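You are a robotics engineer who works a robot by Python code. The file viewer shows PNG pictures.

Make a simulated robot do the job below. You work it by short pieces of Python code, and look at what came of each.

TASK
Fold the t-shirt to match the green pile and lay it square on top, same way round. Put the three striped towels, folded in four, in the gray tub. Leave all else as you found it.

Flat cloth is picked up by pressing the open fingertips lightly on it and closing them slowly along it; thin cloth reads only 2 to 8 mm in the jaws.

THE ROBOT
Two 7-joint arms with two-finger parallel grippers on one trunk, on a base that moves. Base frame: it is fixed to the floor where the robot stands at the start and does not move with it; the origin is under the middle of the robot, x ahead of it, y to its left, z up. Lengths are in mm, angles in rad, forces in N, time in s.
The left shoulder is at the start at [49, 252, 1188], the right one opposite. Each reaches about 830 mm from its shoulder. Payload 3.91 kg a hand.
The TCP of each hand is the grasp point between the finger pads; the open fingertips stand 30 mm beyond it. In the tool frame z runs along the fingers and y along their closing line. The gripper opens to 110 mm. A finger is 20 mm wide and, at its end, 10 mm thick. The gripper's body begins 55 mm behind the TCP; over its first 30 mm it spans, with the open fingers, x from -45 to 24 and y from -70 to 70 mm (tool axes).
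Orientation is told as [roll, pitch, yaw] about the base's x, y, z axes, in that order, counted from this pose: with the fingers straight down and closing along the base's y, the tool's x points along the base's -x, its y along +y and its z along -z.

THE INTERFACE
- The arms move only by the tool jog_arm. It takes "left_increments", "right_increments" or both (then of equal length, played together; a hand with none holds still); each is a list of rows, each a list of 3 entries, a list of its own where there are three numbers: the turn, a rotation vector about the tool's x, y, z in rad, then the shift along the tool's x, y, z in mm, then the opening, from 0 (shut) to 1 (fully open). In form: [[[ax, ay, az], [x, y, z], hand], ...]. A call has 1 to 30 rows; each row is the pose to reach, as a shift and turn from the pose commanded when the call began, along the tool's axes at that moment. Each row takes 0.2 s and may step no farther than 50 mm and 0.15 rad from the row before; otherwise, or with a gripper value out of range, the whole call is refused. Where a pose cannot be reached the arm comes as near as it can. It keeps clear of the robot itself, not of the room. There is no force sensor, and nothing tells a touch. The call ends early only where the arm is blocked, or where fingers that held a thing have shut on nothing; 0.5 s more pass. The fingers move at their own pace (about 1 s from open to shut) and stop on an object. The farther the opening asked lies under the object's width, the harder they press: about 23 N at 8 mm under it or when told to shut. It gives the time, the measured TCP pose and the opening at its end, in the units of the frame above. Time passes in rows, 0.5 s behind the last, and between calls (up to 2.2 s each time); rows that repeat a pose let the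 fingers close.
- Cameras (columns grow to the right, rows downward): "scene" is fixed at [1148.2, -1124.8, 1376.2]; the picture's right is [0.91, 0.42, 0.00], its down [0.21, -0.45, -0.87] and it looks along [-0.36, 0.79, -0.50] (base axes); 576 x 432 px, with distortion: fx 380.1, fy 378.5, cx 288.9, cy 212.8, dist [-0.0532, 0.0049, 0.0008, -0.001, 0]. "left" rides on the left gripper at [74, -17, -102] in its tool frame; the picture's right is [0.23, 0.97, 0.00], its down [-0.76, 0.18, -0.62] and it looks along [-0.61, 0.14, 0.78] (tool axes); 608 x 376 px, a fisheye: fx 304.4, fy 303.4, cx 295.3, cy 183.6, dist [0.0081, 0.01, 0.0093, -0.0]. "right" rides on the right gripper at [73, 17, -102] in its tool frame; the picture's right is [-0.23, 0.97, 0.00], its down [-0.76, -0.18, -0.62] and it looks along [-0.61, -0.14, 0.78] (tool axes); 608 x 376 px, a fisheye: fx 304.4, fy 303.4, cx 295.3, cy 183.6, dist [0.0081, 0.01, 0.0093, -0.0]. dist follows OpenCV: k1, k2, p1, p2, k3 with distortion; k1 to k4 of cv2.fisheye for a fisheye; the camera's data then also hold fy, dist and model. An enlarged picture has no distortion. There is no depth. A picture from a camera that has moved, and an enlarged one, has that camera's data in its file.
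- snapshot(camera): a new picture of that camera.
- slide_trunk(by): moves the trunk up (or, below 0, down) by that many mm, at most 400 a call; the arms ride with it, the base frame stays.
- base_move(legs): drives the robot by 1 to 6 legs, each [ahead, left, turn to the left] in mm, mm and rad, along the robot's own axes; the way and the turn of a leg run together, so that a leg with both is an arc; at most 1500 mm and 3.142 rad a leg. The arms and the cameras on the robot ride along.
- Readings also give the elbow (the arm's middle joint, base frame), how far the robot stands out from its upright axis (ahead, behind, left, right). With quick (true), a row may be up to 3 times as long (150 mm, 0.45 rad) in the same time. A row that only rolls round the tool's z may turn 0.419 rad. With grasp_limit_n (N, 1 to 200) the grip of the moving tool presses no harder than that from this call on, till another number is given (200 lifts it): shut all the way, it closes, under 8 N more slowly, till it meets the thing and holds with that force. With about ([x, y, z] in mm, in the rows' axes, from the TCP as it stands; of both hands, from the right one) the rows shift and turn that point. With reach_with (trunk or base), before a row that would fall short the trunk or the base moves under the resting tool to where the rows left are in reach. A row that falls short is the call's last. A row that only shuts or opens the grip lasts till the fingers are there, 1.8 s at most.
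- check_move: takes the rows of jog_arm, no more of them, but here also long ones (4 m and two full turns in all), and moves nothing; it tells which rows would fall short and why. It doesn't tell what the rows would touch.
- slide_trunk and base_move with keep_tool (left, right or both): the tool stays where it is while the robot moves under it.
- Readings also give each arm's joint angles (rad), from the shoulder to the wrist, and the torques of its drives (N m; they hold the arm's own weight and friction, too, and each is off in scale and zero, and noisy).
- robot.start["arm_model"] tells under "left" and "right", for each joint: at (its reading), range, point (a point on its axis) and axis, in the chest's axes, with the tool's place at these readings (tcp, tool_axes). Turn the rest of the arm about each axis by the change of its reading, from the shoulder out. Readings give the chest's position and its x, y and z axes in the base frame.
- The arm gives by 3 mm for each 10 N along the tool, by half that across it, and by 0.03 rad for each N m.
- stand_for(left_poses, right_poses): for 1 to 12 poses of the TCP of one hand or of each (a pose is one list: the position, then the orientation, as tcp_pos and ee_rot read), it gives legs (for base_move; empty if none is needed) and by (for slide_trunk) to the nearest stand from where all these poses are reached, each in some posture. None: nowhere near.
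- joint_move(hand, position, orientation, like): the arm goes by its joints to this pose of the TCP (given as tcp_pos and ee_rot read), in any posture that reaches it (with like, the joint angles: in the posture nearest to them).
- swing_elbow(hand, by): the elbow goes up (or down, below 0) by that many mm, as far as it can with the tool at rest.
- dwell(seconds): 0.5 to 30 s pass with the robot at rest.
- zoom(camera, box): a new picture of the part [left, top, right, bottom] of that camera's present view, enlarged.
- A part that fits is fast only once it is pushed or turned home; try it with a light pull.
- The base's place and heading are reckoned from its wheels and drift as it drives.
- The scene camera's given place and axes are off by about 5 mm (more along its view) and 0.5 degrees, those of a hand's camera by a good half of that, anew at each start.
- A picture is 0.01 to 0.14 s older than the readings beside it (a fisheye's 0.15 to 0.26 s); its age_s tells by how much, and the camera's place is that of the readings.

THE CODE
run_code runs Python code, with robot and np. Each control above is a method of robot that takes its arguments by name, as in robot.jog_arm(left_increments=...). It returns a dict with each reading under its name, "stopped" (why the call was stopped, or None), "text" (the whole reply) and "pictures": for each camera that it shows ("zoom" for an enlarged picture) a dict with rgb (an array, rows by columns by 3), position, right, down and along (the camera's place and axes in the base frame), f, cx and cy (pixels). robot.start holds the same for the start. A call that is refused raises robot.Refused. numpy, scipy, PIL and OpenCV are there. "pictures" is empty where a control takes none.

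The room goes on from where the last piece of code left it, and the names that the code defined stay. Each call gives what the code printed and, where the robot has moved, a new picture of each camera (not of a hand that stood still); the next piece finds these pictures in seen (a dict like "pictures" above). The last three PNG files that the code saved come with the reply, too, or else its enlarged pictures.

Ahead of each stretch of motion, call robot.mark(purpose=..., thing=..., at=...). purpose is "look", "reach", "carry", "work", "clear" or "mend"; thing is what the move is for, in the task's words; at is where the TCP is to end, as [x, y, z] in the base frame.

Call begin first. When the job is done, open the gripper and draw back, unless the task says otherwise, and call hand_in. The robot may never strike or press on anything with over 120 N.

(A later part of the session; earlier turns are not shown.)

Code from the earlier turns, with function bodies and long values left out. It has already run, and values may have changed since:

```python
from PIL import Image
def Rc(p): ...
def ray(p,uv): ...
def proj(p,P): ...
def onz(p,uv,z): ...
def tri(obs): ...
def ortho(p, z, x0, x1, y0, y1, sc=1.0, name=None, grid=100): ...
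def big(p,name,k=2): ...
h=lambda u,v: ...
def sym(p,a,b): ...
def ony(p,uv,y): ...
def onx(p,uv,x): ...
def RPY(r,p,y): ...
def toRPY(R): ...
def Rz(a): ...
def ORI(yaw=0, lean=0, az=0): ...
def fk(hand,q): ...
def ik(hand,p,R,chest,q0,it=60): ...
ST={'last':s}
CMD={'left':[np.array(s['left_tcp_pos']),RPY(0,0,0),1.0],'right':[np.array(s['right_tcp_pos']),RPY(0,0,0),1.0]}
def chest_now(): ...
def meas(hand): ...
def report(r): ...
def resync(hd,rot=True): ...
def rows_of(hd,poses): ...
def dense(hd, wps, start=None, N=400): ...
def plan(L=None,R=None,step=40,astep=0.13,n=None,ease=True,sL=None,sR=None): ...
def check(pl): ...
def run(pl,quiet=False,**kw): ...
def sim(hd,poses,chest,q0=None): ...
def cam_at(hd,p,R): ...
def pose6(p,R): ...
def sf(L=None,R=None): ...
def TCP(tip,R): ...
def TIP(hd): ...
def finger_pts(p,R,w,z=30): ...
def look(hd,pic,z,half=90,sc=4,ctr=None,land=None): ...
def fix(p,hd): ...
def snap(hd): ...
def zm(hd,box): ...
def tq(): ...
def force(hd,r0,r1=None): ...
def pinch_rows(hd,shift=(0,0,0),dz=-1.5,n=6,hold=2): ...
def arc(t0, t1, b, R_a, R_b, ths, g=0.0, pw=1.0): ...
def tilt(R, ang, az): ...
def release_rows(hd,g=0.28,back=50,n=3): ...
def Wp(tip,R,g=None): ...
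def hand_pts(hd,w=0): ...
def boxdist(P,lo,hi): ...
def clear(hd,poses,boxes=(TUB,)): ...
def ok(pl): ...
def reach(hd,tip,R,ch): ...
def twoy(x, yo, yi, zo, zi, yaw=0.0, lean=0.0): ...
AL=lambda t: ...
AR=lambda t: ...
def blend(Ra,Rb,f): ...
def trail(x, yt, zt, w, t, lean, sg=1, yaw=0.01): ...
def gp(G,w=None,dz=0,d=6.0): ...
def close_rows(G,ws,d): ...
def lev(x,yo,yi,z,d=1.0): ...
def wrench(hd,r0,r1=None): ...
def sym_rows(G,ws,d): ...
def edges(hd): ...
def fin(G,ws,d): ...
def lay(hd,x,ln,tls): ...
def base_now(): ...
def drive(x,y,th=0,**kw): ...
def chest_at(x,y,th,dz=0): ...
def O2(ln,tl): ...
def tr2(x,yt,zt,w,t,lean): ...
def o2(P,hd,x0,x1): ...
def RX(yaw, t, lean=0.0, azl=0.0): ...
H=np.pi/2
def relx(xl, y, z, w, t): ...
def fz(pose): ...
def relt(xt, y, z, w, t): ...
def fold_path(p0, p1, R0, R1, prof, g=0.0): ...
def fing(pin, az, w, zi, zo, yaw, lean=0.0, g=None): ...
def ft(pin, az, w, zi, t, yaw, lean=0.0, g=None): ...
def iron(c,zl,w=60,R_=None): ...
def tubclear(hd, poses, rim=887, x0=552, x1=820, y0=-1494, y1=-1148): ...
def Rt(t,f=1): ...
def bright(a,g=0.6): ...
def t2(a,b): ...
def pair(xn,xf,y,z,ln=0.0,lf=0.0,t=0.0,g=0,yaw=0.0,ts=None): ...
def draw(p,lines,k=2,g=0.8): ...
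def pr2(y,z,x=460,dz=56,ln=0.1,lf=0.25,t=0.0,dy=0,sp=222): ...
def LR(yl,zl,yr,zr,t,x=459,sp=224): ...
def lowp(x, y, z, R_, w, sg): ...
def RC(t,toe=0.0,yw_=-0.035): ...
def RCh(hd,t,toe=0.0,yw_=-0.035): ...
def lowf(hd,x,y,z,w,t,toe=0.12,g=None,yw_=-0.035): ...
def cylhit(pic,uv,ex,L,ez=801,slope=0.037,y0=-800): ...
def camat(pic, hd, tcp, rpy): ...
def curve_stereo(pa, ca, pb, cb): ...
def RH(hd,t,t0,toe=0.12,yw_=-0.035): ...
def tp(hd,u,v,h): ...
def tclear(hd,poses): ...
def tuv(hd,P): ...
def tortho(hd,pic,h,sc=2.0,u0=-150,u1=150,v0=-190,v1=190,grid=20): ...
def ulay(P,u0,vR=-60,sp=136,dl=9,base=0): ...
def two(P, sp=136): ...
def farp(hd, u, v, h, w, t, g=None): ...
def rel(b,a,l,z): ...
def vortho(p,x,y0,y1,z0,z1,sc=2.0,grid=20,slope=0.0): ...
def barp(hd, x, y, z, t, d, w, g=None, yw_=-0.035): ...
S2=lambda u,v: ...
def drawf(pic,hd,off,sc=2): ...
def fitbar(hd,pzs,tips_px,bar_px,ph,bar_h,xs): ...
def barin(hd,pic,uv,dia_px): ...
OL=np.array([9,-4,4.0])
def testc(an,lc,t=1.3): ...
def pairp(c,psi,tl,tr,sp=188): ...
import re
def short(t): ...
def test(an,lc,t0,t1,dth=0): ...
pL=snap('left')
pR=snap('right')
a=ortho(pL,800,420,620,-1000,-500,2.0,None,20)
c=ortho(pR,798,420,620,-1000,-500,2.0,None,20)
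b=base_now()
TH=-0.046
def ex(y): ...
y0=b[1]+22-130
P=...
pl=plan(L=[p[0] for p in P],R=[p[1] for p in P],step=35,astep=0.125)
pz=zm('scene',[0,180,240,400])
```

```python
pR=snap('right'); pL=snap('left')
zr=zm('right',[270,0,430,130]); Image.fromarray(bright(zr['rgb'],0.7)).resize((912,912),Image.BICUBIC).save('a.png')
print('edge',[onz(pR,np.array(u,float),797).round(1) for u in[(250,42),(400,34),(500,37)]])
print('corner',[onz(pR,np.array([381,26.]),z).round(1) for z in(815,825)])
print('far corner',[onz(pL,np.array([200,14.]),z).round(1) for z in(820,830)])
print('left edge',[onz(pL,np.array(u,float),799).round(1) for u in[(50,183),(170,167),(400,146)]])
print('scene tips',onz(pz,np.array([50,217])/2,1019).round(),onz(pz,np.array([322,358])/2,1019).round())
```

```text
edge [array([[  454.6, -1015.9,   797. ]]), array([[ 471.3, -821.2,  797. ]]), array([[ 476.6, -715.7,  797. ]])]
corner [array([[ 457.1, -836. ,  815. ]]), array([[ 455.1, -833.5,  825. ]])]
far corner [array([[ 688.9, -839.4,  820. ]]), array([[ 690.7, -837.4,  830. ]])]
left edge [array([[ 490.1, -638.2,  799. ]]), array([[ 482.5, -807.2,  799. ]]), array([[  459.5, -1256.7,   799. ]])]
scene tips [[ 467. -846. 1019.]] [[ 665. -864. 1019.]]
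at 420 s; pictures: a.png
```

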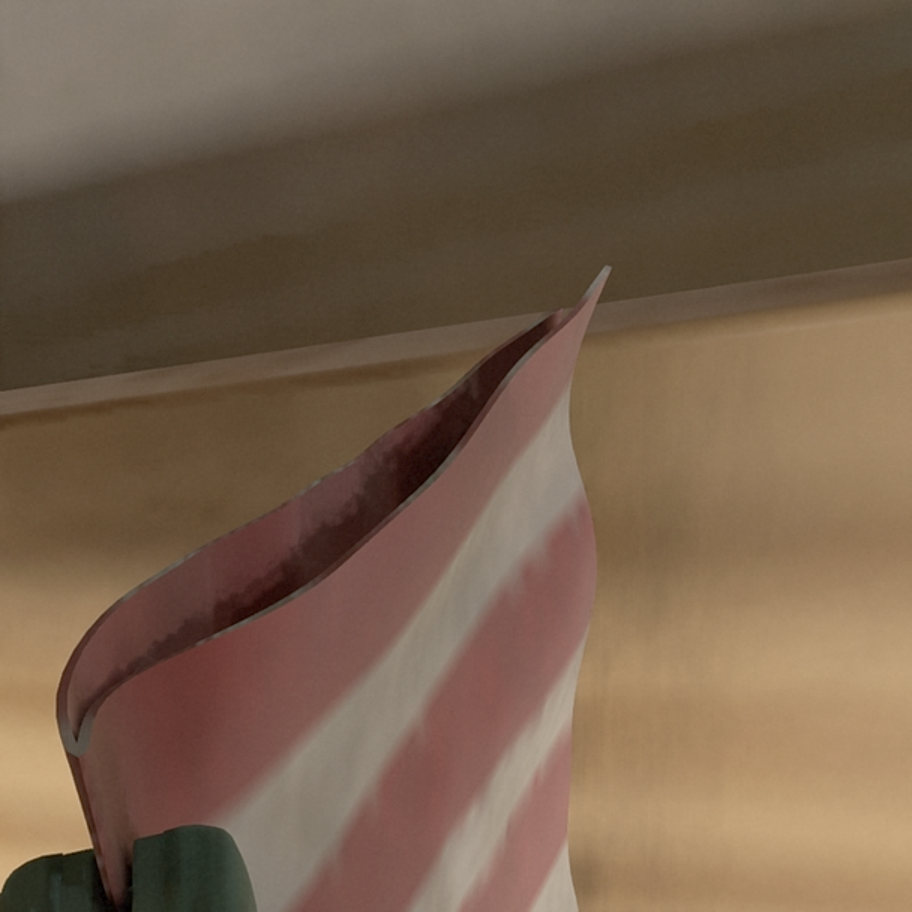

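```python
def layrows(x0,y0,dpsi,S,sp=195):
    psi=TH-H+dpsi; dvec=Rz(TH+dpsi)@np.array([0,1,0.]); P=[]
    for l,h,tl,tr in S: P.append(pairp(np.array([x0,y0,798+h])+l*dvec,psi,tl,tr,sp))
    return [p[0] for p in P],[p[1] for p in P]
S=[(3,207,.47,.47),(28,195,.47,.47),(56,177,.48,.45),(86,149,.5,.42),(116,114,.52,.38),(146,79,.55,.32),(174,45,.58,.27),(196,21,.6,.22),(207,12,.6,.2)]
L_,R_=layrows(ex(y0)+94-11,y0,-0.042,S)
pl=plan(L=L_,R=R_,step=22); ok(pl); print(len(pl['left']),fz(L_[-1]),fz(R_[-1]),ex(-630))
robot.mark(purpose='work',thing='red striped towel',at=list(map(float,pl['right'][-1][0])))
r=run(pl)
pz=zm('scene',[0,220,240,410]); Image.fromarray(ortho(pz,802,420,740,-900,-580,3.0,None,20)).save('b.png')
```

```text
every row is in reach
16 [(679, -644, 808.4), (678, -652, 814.0)] [(475, -632, 810.0), (476, -622, 808.0)] 481.14
left [ 678.7 -630.5  836.9] rpy [0.602, -0.007, 3.052] w 2.2 | off [-1.5  0.4 -1.9] [-0.001  0.007 -0.002] q [ 1.49  0.39 -1.34  0.94  1.79 -1.16 -2.85]
right [ 478.  -620.8  840.5] rpy [-0.208, -0.012, -0.087] w 2.5 | off [ 2.  -0.1  1.1] [-0.009 -0.011  0.001] q [ 1.78 -0.3  -1.94  1.16  1.55 -1.42  1.57]
t 424.3 base [70.0, -729.1, -0.022] chest [102.3, -733.3, 1198.8] pitch 0.361
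at 424 s; pictures: scene, right, left, b.png
```

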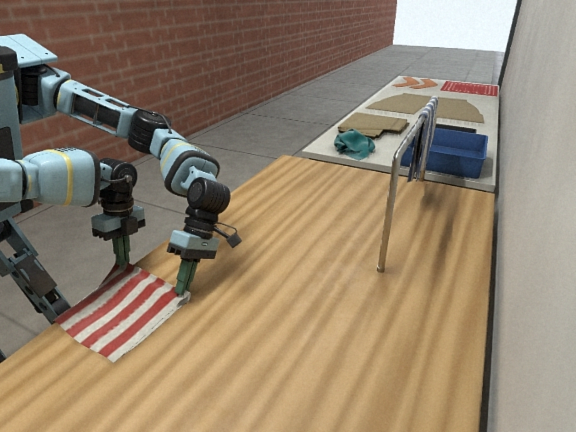

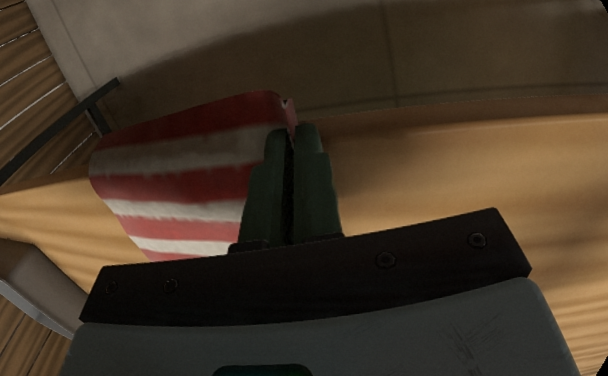

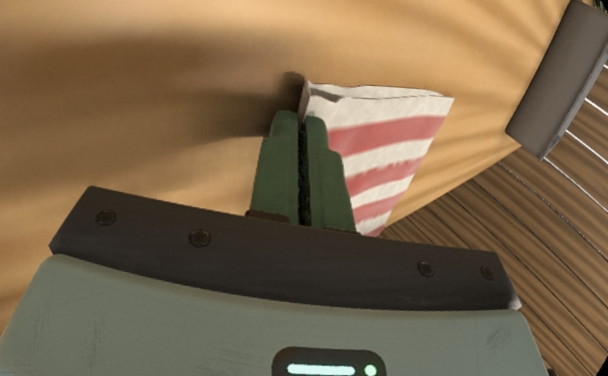

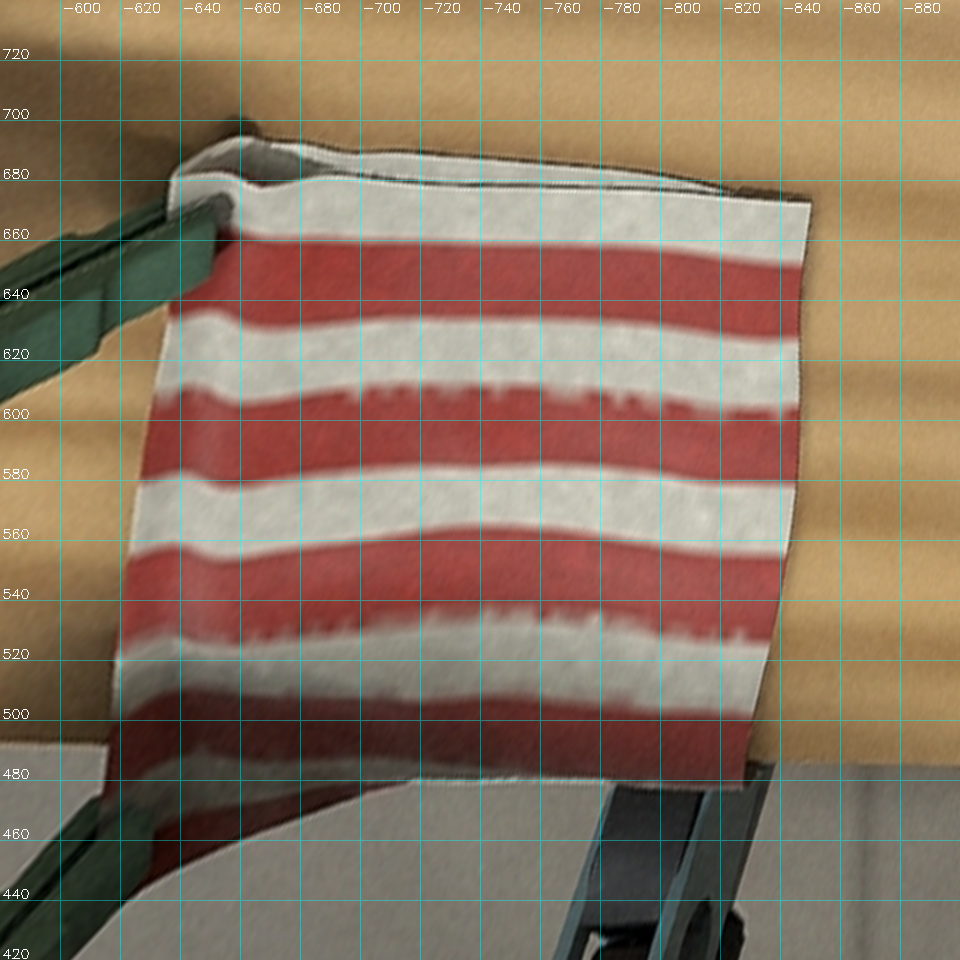

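```python
pR=snap('right'); 
zr=zm('right',[290,70,470,160]); Image.fromarray(bright(zr['rgb'],0.7)).save('a.png')
print([onz(pR,np.array(u,float),797).round(1) for u in[(350,123),(450,117),(550,113)]])
cL,cR=CMD['left'],CMD['right']
rel_={'left':[(cL[0]+[0,2,4],cL[1],0.12),(cL[0]+[0,4,11],cL[1],0.27),(cL[0]+[0,8,34],cL[1],0.36)],
      'right':[(cR[0]+[0,2,2],cR[1],0.12),(cR[0]+[0,4,7],cR[1],0.27),(cR[0]+[0,6,30],cR[1],0.36)]}
def Rmid(hd,psi,t): return Rz(psi)@tilt(RCh(hd,0,0,0.0),t,0)
yL,yR=-637,-794
L_=[Wp([665,-630,890],Rmid('left',TH-1.3,0.55),0.45),Wp([590,-615,910],Rmid('left',TH-0.75,0.65),0.55),Wp([500,-625,880],Rmid('left',TH-0.3,0.95),0.7),lowf('left',448,yL,800,82,1.25,yw_=TH),lowf('left',452,yL,762,82,1.4,yw_=TH)]
R_=[Wp([470,-680,885],Rmid('right',TH-1.15,0.25),0.45),Wp([460,-760,900],Rmid('right',TH-0.55,0.55),0.55),Wp([445,-790,870],Rmid('right',TH-0.05,0.95),0.7),lowf('right',428,yR,795,82,1.25,yw_=TH),lowf('right',432,yR,758,82,1.4,yw_=TH)]
p2=plan(L=L_,R=R_,step=40,astep=0.14,sL=rel_['left'][-1],sR=rel_['right'][-1])
pl={hd:rel_[hd]+p2[hd] for hd in p2}; ok(pl); print(len(pl['left']))
for a,c in zip(pl['left'],pl['right']): print(fz(a),fz(c))
```

```text
[array([[ 478.2, -600. ,  797. ]]), array([[ 482.9, -548.4,  797. ]]), array([[ 487. , -490.7,  797. ]])]
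right hand would fall short: row 19, 20, 21 (row 19: joint 3, 6 at its end (1 is at the shoulder); short by 4.0 mm and 0.035 rad; another posture of the arm reaches the last pose; with reach_with the robot looks for a place from which the rows are in reach)
Traceback (most recent call last):
  File "code218", line 12, in <module>
    pl={hd:rel_[hd]+p2[hd] for hd in p2}; ok(pl); print(len(pl['left']))
                                          ~~^^^^
  File "code42", line 3, in ok
    if 'every row is in reach' not in t: raise RuntimeError('not in reach')
                                         ^^^^^^^^^^^^^^^^^^^^^^^^^^^^^^^^^^
RuntimeError: not in reach
at 425 s; pictures: scene, a.png
```

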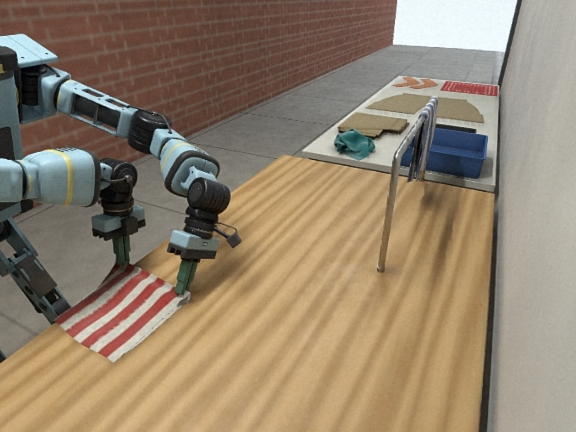

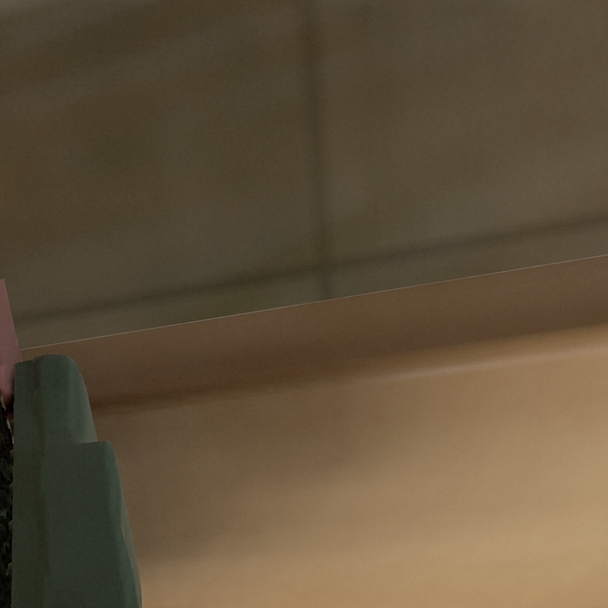

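```python
print('top',[onz(zr,np.array(u,float),796).round(1) for u in[(150,402),(300,380),(600,335)]],'bottom',[onz(zr,np.array(u,float),770).round(1) for u in[(150,328),(300,304),(600,257)]])
for xr,t in((432,1.2),(432,1.3),(445,1.3),(445,1.4),(420,1.1)):
    R_=[Wp([470,-680,885],Rmid('right',TH-1.15,0.25),0.45),Wp([460,-760,900],Rmid('right',TH-0.55,0.55),0.55),Wp([445,-790,870],Rmid('right',TH-0.05,0.95),0.7),lowf('right',xr-4,yR,795,82,t-0.1,yw_=TH),lowf('right',xr,yR,750,82,t,yw_=TH),lowf('right',497,yR,745,82,1.4,yw_=TH),lowf('right',463,yR,793,44,1.4,yw_=TH)]
    L2=L_+[lowf('left',515,yL,745,82,1.4,yw_=TH),lowf('left',481,yL,793,44,1.4,yw_=TH)]
    p2=plan(L=L2,R=R_,n=26,sL=rel_['left'][-1],sR=rel_['right'][-1]); pl={hd:rel_[hd]+p2[hd] for hd in p2}
    print(xr,t,short(robot.check_move(**{hd+'_increments':rows_of(hd,o) for hd,o in pl.items()})['text']))
```

```text
top [array([[ 487.9, -607. ,  796. ]]), array([[ 488.5, -580.5,  796. ]]), array([[ 489.3, -535.4,  796. ]])] bottom [array([[ 486.2, -608.9,  770. ]]), array([[ 487.4, -579.3,  770. ]]), array([[ 489.6, -528.9,  770. ]])]
432 1.2 every row is in reach
432 1.3 every row is in reach
445 1.3 every row is in reach
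445 1.4 right hand would fall short: row 24, 25, 26 joint 3, 6 at its end (1 is at the
420 1.1 every row is in reach
at 425 s; pictures: scene
```

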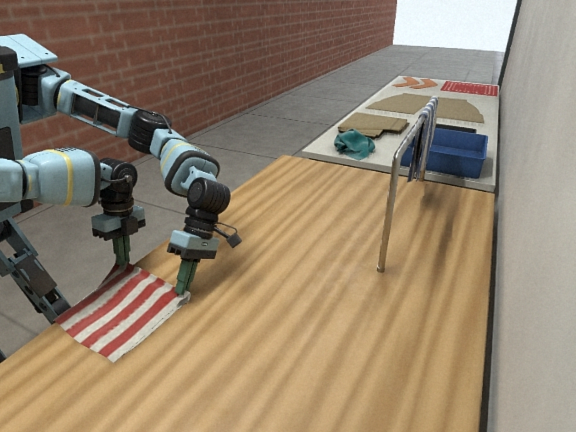

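```python
L_=[Wp([665,-630,890],Rmid('left',TH-1.3,0.55),0.45),Wp([585,-612,910],Rmid('left',TH-0.75,0.65),0.55),Wp([490,-622,885],Rmid('left',TH-0.3,0.95),0.7),lowf('left',438,yL,815,82,1.15,yw_=TH),lowf('left',440,yL,762,82,1.25,yw_=TH)]
R_=[Wp([470,-680,885],Rmid('right',TH-1.15,0.25),0.45),Wp([460,-760,900],Rmid('right',TH-0.55,0.55),0.55),Wp([445,-790,870],Rmid('right',TH-0.05,0.95),0.7),lowf('right',427,yR,800,82,1.15,yw_=TH),lowf('right',432,yR,755,82,1.25,yw_=TH)]
p2=plan(L=L_,R=R_,step=40,astep=0.14,sL=rel_['left'][-1],sR=rel_['right'][-1])
pl={hd:rel_[hd]+p2[hd] for hd in p2}; ok(pl); print(len(pl['left']))
print([round(min(f[2] for f in fz(a))) for a in pl['left']],[round(min(f[2] for f in fz(a))) for a in pl['right']])
robot.mark(purpose='clear',thing='red striped towel',at=list(map(float,pl['right'][2][0])))
r=run({hd:o[:3] for hd,o in pl.items()},quiet=True)
robot.mark(purpose='reach',thing='red striped towel',at=list(map(float,pl['right'][-1][0])))
r=run({hd:o[3:] for hd,o in pl.items()})
pL1=snap('left'); pR1=snap('right')
Image.fromarray(bright(np.hstack([pL1['rgb'],pR1['rgb']]),0.7)).resize((1824,564),Image.BICUBIC).save('a.png')
pz=zm('scene',[0,240,220,400]); Image.fromarray(ortho(pz,802,400,720,-900,-580,3.0,None,20)).save('b.png')
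```

```text
every row is in reach
20
[809, 811, 831, 841, 858, 870, 876, 880, 884, 886, 886, 881, 874, 864, 852, 840, 824, 802, 769, 752] [809, 812, 834, 842, 858, 870, 877, 878, 880, 880, 880, 878, 872, 862, 850, 836, 821, 799, 765, 746]
left [ 424.  -634.9  810.3] rpy [1.249, -0.002, -1.733] w 82.2 | off [-0.7 -0.5 -0.1] [-0.002  0.001  0.004] q [ 0.79  0.66 -1.65  2.13 -0.88 -1.42  0.08]
right [ 416.9 -793.9  802.8] rpy [-1.251, -0.002, 1.646] w 80.9 | off [ 0.4  1.2 -0.6] [ 0.002 -0.001  0.001] q [ 1.58 -0.02 -2.56  2.02 -0.09 -2.    0.92]
t 430.0 base [70.0, -729.0, -0.022] chest [103.1, -732.9, 1197.9] pitch 0.363
at 430 s; pictures: scene, right, left, a.png, b.png
```

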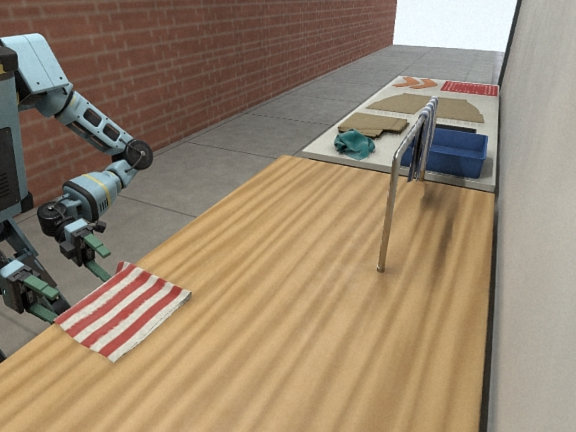

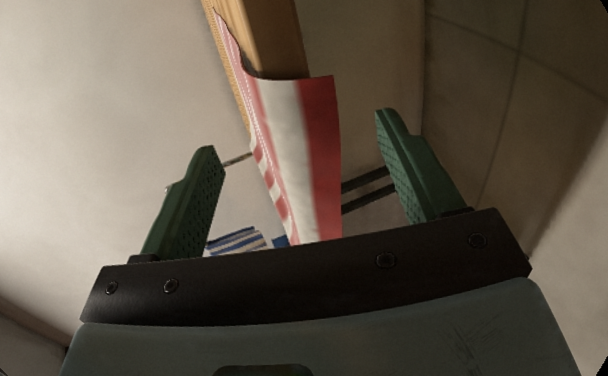

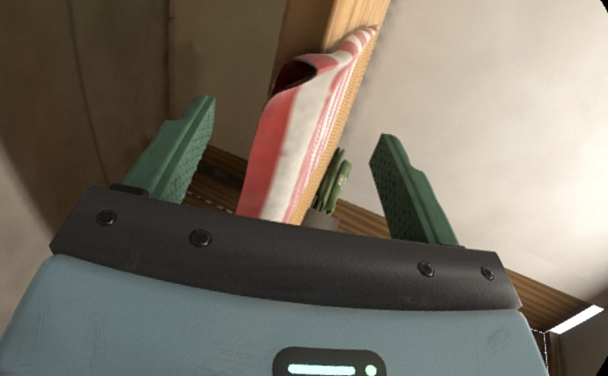

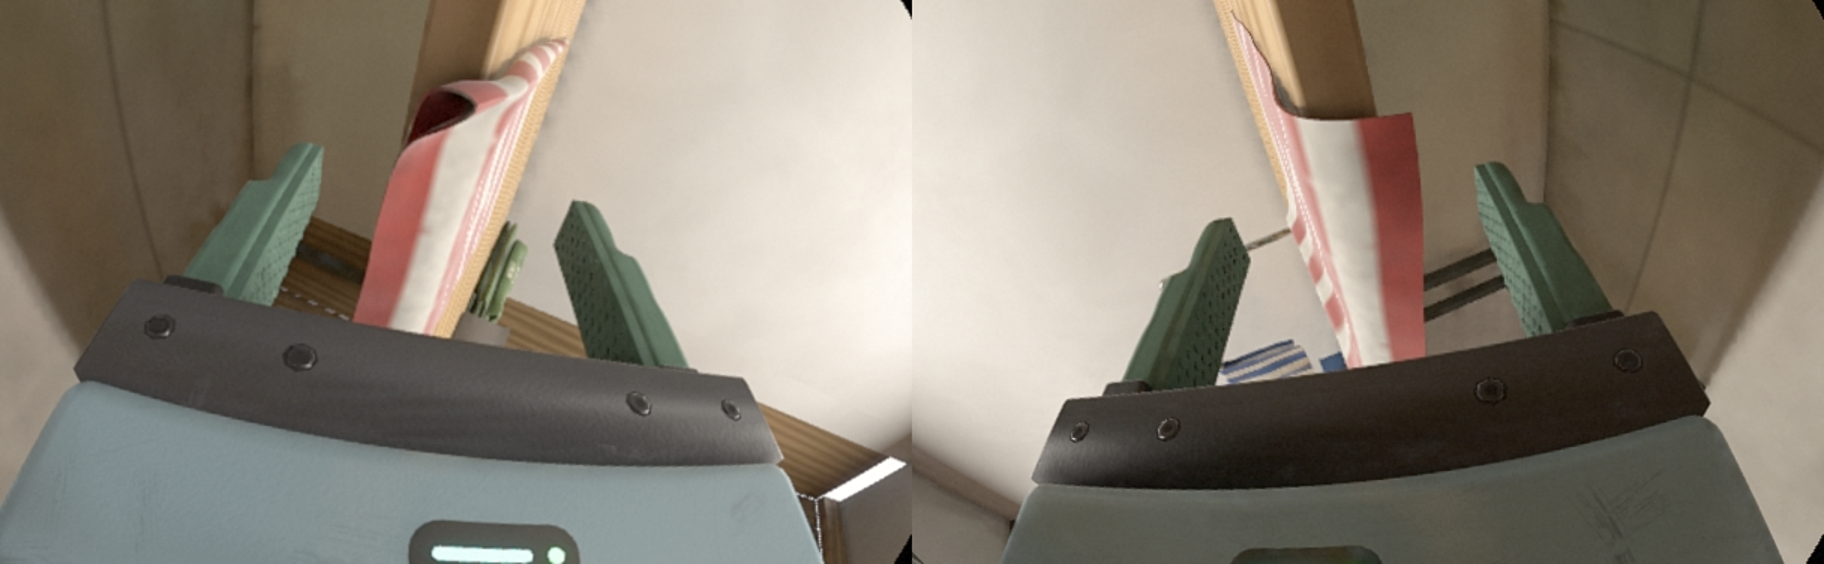

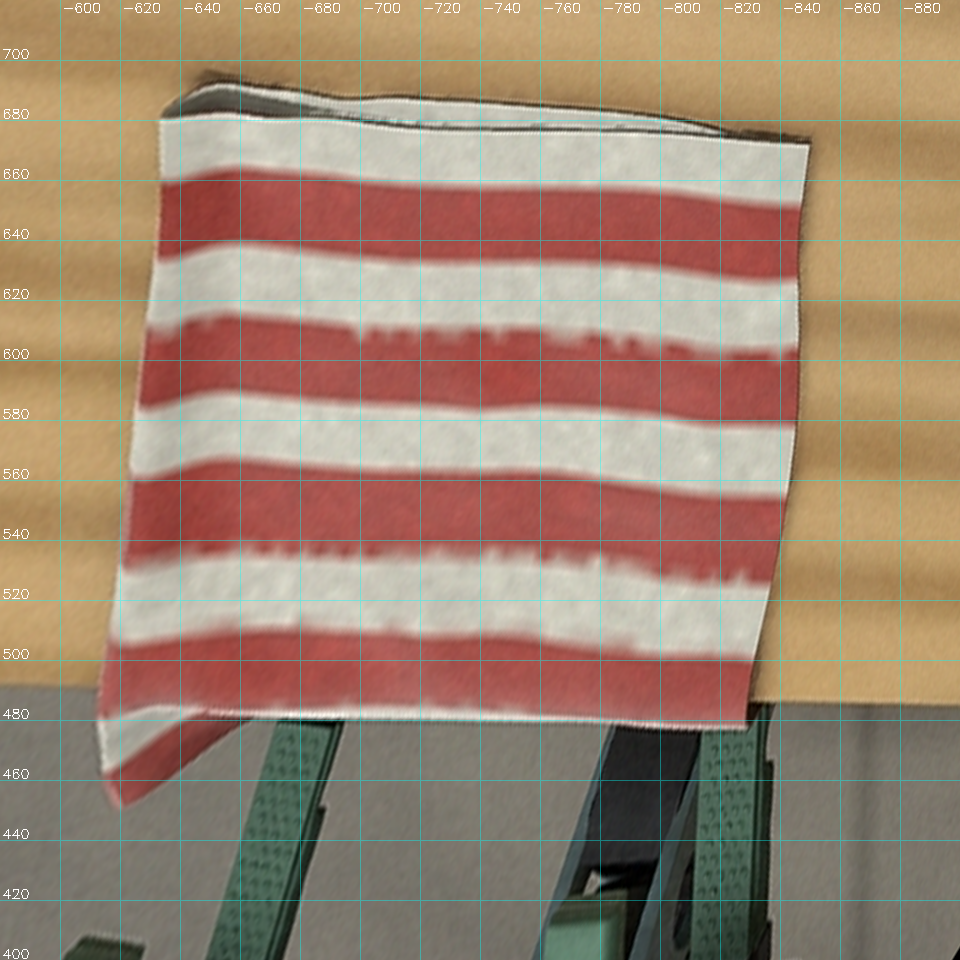

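```python
zr=zm('right',[230,30,370,170]); zl=zm('left',[230,20,370,160])
Image.fromarray(bright(np.hstack([zl['rgb'],zr['rgb']]),0.6)).resize((1824,912),Image.BICUBIC).save('a.png')
for x in(455,465,472): print('R',x,[onx(pR1,np.array(u,float),x).round()[0] for u in[(334,75),(340,130),(341,190)]])
for x in(460,475,485): print('L',x,[onx(pL1,np.array(u,float),x).round()[0] for u in[(267,100),(254,140),(238,210),(316,70)]])
print('R face',[onx(pR1,np.array(u,float),477).round(1)[0] for u in[(250,45),(302,40)]])
print('L face',[onx(pL1,np.array(u,float),496).round(1)[0] for u in[(328,25),(282,25)]])
```

```text
R 455 [array([ 455., -818.,  764.]), array([ 455., -784.,  765.]), array([ 455., -739.,  770.])]
R 465 [array([ 465., -813.,  760.]), array([ 465., -777.,  761.]), array([ 465., -729.,  767.])]
R 472 [array([ 472., -810.,  757.]), array([ 472., -772.,  759.]), array([ 472., -722.,  764.])]
L 460 [array([ 460., -633.,  781.]), array([ 460., -663.,  776.]), array([ 460., -736.,  769.]), array([ 460., -608.,  802.])]
L 475 [array([ 475., -643.,  775.]), array([ 475., -676.,  770.]), array([ 475., -758.,  762.]), array([ 475., -615.,  799.])]
L 485 [array([ 485., -650.,  771.]), array([ 485., -685.,  766.]), array([ 485., -773.,  757.]), array([ 485., -620.,  797.])]
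R face [array([ 477. , -839.2,  797.3]), array([ 477. , -833.4,  769.8])]
L face [array([ 496. , -595.8,  795.4]), array([ 496. , -603.4,  769.3])]
at 430 s; pictures: a.png
```

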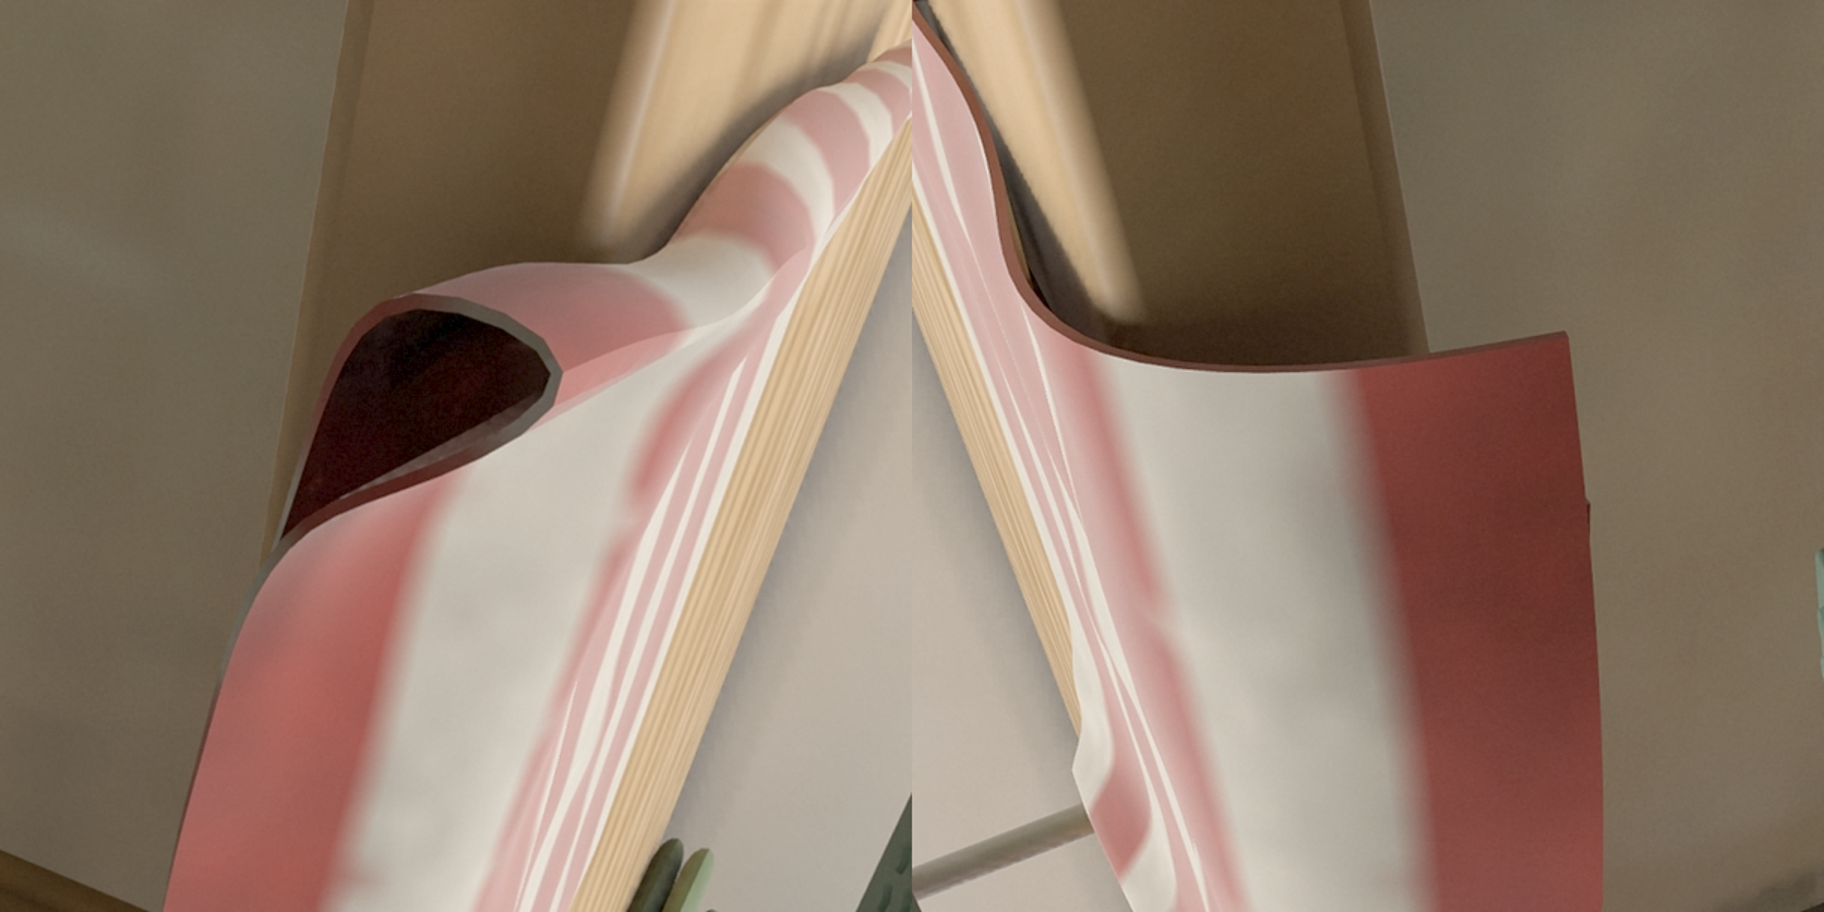

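```python
print(onx(zr,np.array([1588-912,503])/1.5,468),onx(zr,np.array([1566-912,334])/1.5,462))
r0=ST['last']; yR=-778; yL=-634
SR=[(446,747,82,1.28,-786),(472,745,82,1.33,yR),(495,745,82,1.35,yR),(495,753,82,1.35,yR),(488,756,80,1.35,yR),(479,761,76,1.35,yR),(470,769,66,1.35,yR),(463,781,56,1.33,yR),(461,793,44,1.3,yR)]
SL=[(448,757,82,1.28,yL),(466,756,82,1.33,yL),(484,756,82,1.35,yL),(490,760,82,1.35,yL),(488,765,80,1.35,yL),(485,771,76,1.35,yL),(481,778,66,1.35,yL),(478,786,56,1.33,yL),(477,794,46,1.3,yL)]
pl={'left':[lowf('left',x,y,z,w,t,yw_=TH) for x,z,w,t,y in SL],'right':[lowf('right',x,y,z,w,t,yw_=TH) for x,z,w,t,y in SR]}; ok(pl)
robot.mark(purpose='reach',thing='red striped towel',at=list(map(float,pl['right'][-1][0])))
r=run(pl); print(force('left',r0),force('right',r0))
zr=zm('right',[190,20,420,250]); zl=zm('left',[190,20,420,250])
Image.fromarray(bright(np.hstack([zl['rgb'],zr['rgb']]),0.7)).save('a.png')
pz=zm('scene',[10,230,170,380]); Image.fromarray(pz['rgb']).resize((1152,870),Image.BICUBIC).save('b.png')
```

```text
[[ 468.         -794.57657311  759.03841187]] [[ 462.         -814.30718246  761.56307731]]
every row is in reach
left [ 454.3 -630.5  823.3] rpy [1.297, -0.003, -1.733] w 46.2 | off [-0.3 -0.3 -0.9] [-0.002  0.003  0.004] q [ 0.84  0.67 -1.61  2.11 -0.86 -1.37  0.09]
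right [ 438.8 -778.8  822.4] rpy [-1.3, 0.0, 1.647] w 44.0 | off [0.8 0.9 0.2] [-0.    -0.     0.002] q [ 1.4   0.21 -2.26  2.   -0.42 -1.91  0.52]
t 433.0 base [70.0, -729.0, -0.022] chest [103.1, -732.9, 1198.0] pitch 0.363
[-1.7 -0.   0.5] [ 2.1 -0.9 -0.9]
at 433 s; pictures: scene, right, left, a.png, b.png
```

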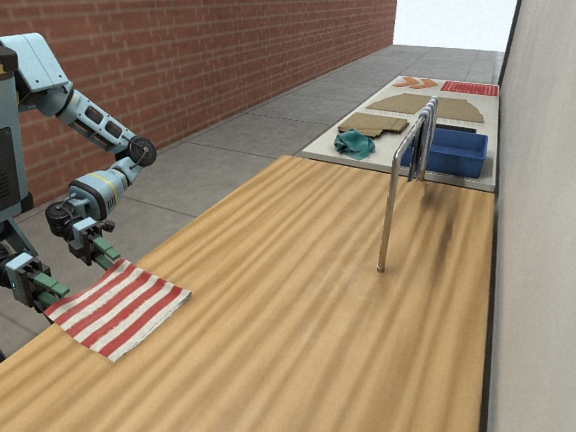

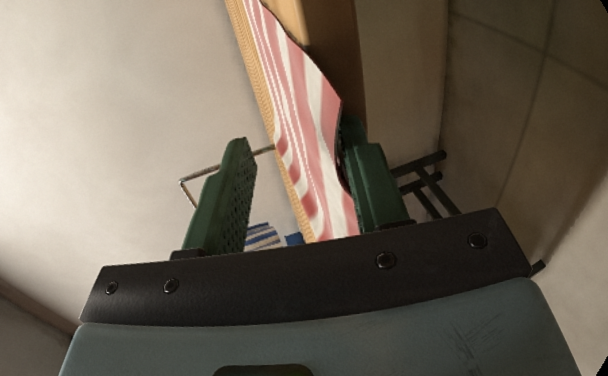

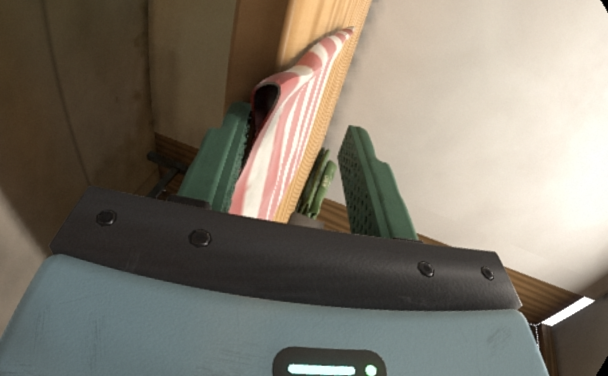

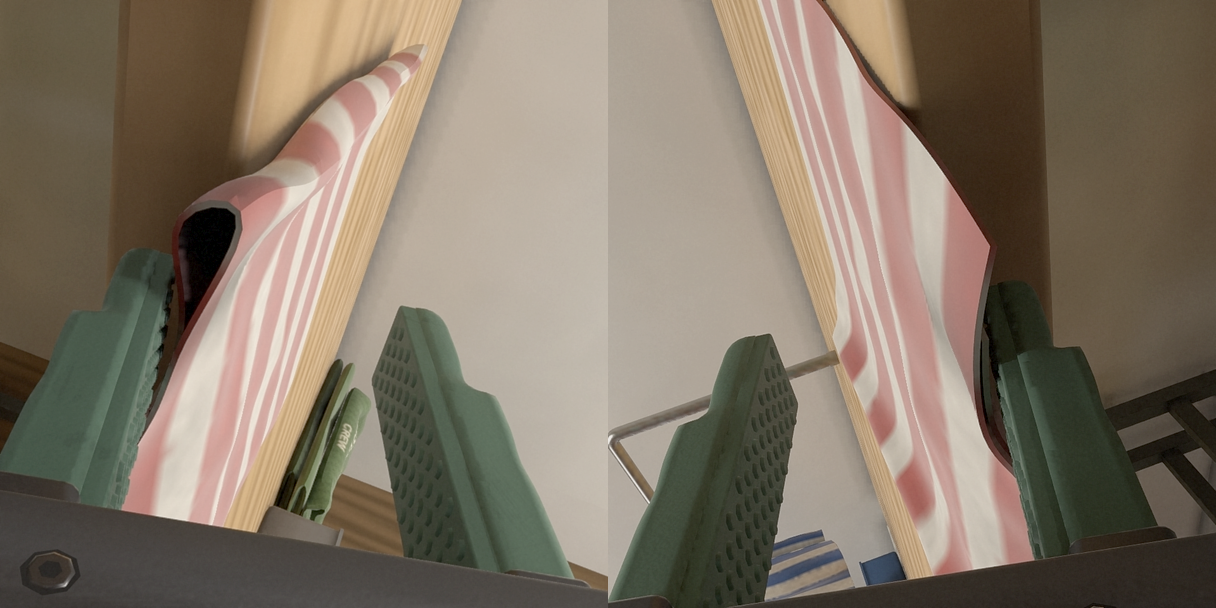

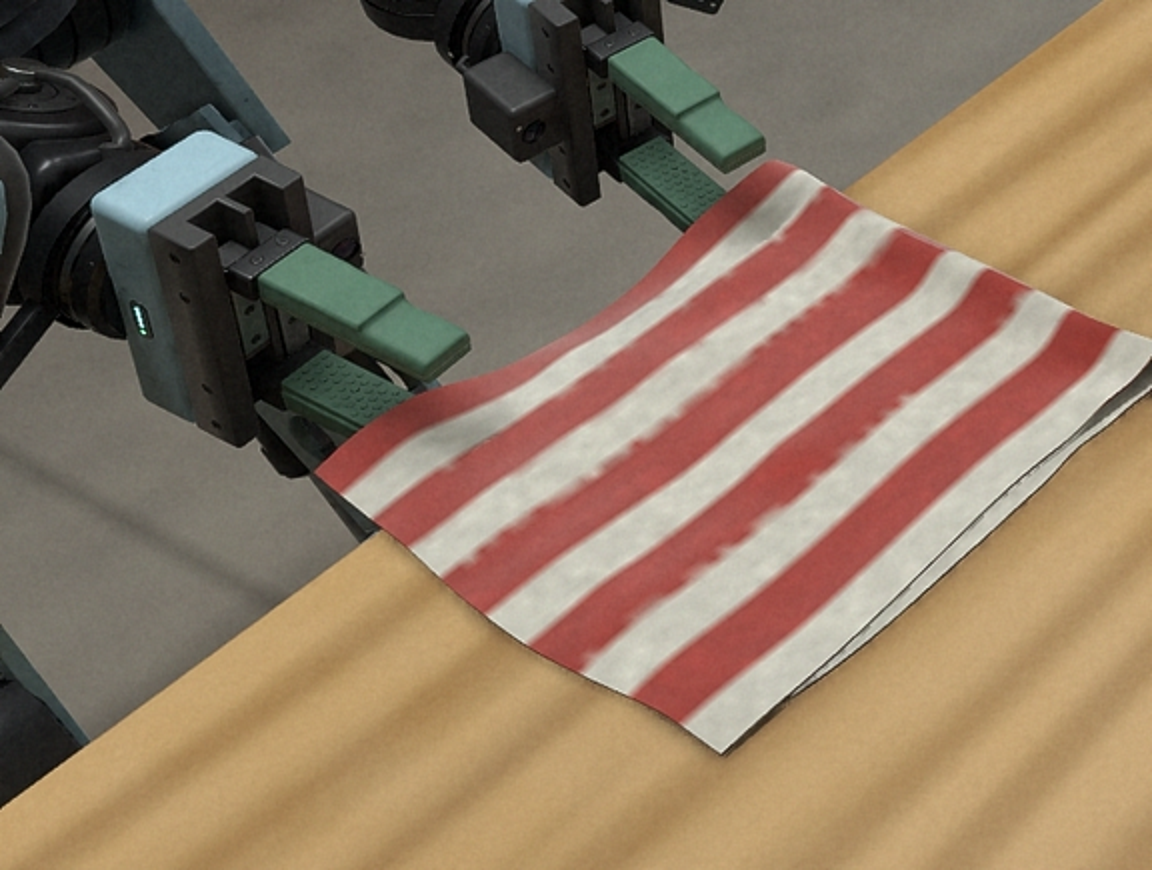

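```python
S=[(795,28,1.28),(797,12,1.26),(798,0,1.25),(798,0,1.25)]
pl={'left':[lowf('left',477,yL,z+1,w,t,yw_=TH) for z,w,t in S],'right':[lowf('right',461,yR,z,w,t,yw_=TH) for z,w,t in S]}; ok(pl)
robot.mark(purpose='reach',thing='red striped towel',at=list(map(float,pl['right'][-1][0])))
r=run(pl)
pz=zm('scene',[0,240,220,400]); Image.fromarray(ortho(pz,802,400,720,-900,-580,3.0,None,20)).save('b.png')
zr=zm('right',[220,40,380,200]); zl=zm('left',[220,40,380,200])
Image.fromarray(bright(np.hstack([zl['rgb'],zr['rgb']]),0.7)).save('a.png')
```

```text
every row is in reach
left [ 450.  -629.6  809.9] rpy [1.264, -0.002, -1.731] w 3.1 | off [ 1.1 -0.3  1.4] [-0.004 -0.013  0.006] q [ 0.83  0.67 -1.62  2.09 -0.84 -1.36  0.1 ]
right [ 433.1 -779.4  807.5] rpy [-1.257, 0.002, 1.646] w 3.1 | off [0.5 0.7 0. ] [-0.001 -0.007  0.001] q [ 1.32  0.25 -2.19  1.98 -0.46 -1.84  0.46]
t 434.2 base [70.0, -729.0, -0.022] chest [102.7, -732.9, 1198.4] pitch 0.362
at 434 s; pictures: scene, right, left, b.png, a.png
```

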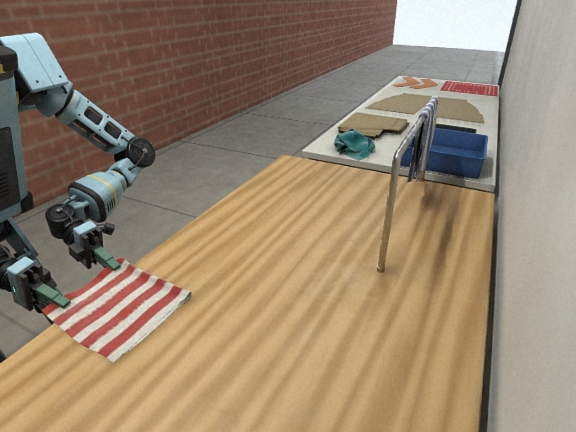

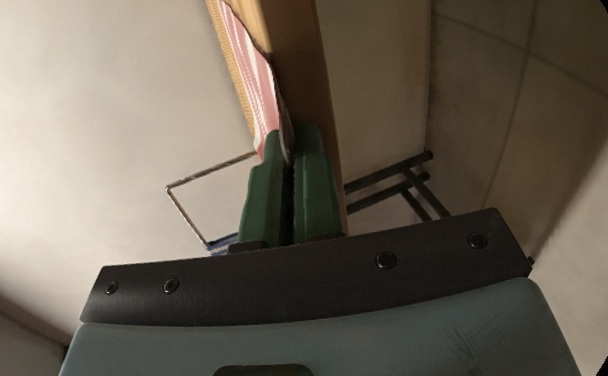

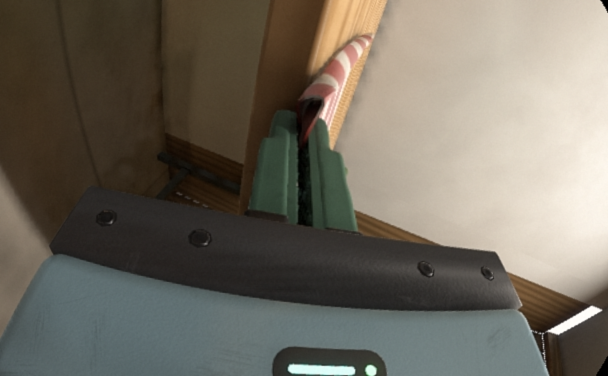

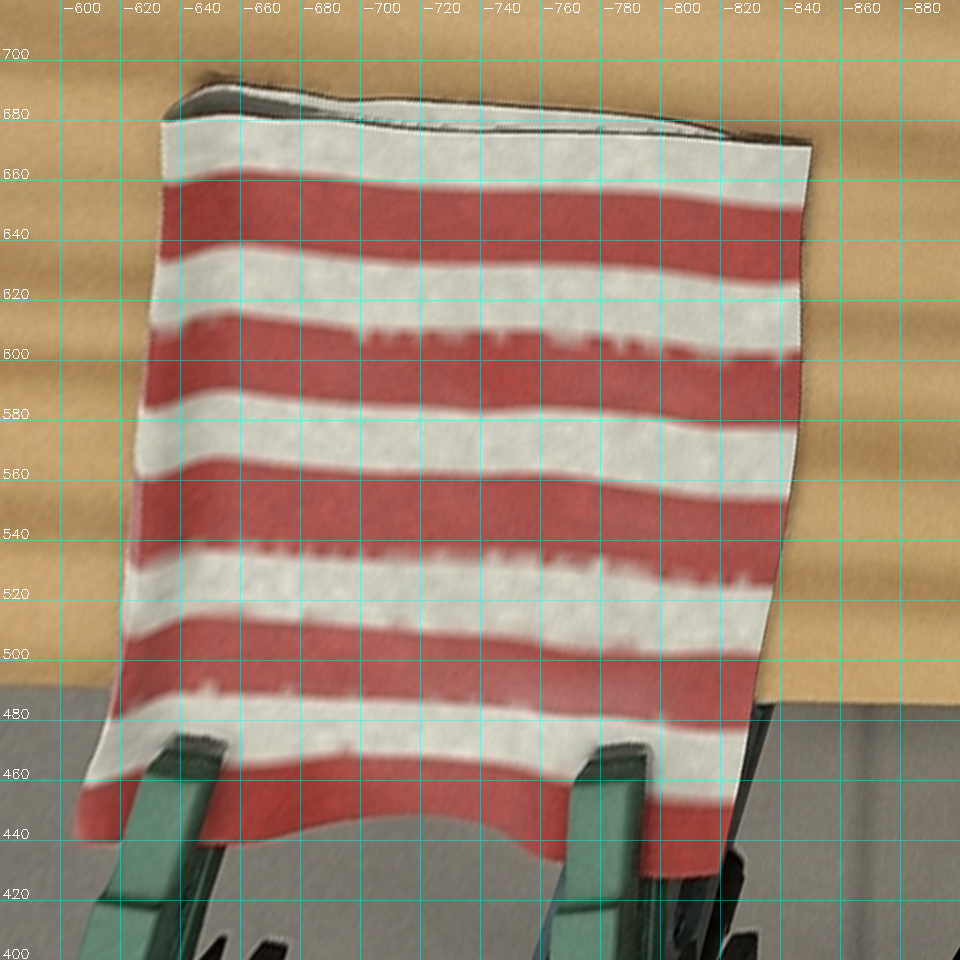

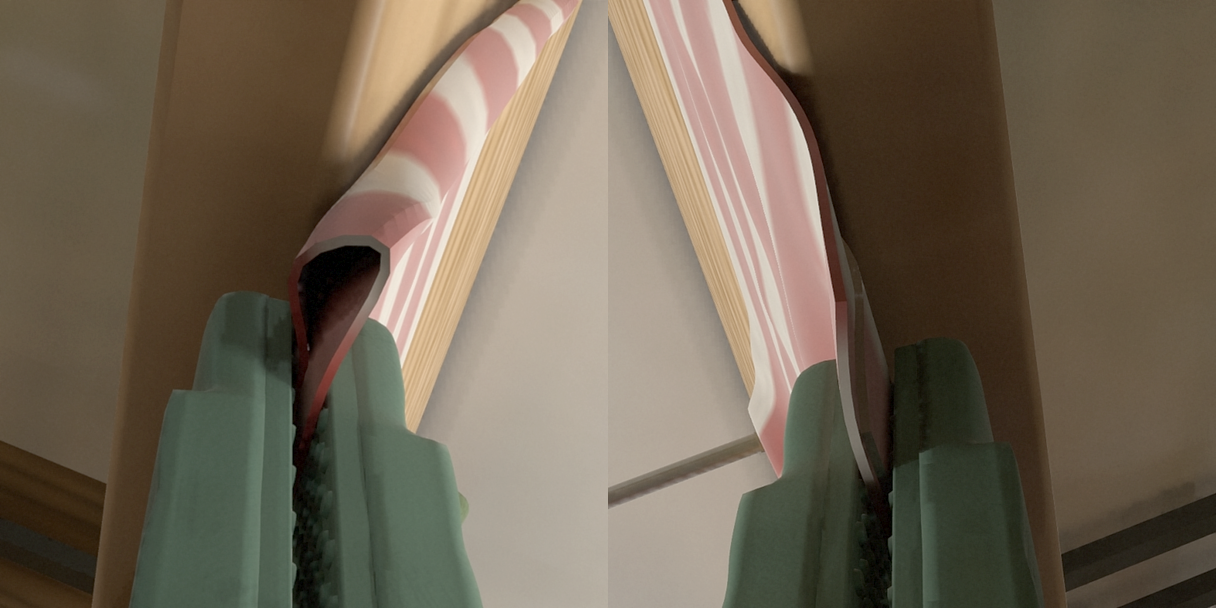

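```python
T0={'left':1.25,'right':1.25}
path=[(473,845,0.98,0.3),(495,925,0.55,0.7),(515,1030,0.2,1.0),(515,1125,0.03,1.0)]
R_=[Wp([x,yR,z],RH('right',t,1.25,yw_=TH),0) for x,z,t,f in path]
L_=[Wp([x+16+3*f,yL,z+1+10*f],RH('left',t,1.25,yw_=TH),0) for x,z,t,f in path]
pl=plan(L=L_,R=R_,step=32); ok(pl); print(len(pl['left']))
robot.mark(purpose='carry',thing='red striped towel',at=list(map(float,pl['right'][-1][0])))
r=run(pl)
pz=zm('scene',[0,90,220,310]); Image.fromarray(vortho(pz,522,-880,-560,880,1180,3.0)).save('b.png')
```

```text
every row is in reach
14
left [ 533.4 -629.4 1164.9] rpy [0.03, -0.119, -1.653] w 2.8 | off [ 0.1  1.2 -0.9] [-0.006  0.003  0.005] q [ 2.09  0.55 -1.27  1.77  1.8  -1.79 -0.35]
right [ 514.4 -779.9 1155.2] rpy [-0.031, -0.115, 1.566] w 2.8 | off [0.4 1.5 0.4] [ 0.002  0.001 -0.   ] q [ 2.08  0.36 -1.28  1.74  1.76 -1.76 -0.16]
t 437.5 base [70.0, -729.0, -0.022] chest [103.4, -732.8, 1197.7] pitch 0.364
at 438 s; pictures: scene, right, left, b.png
```

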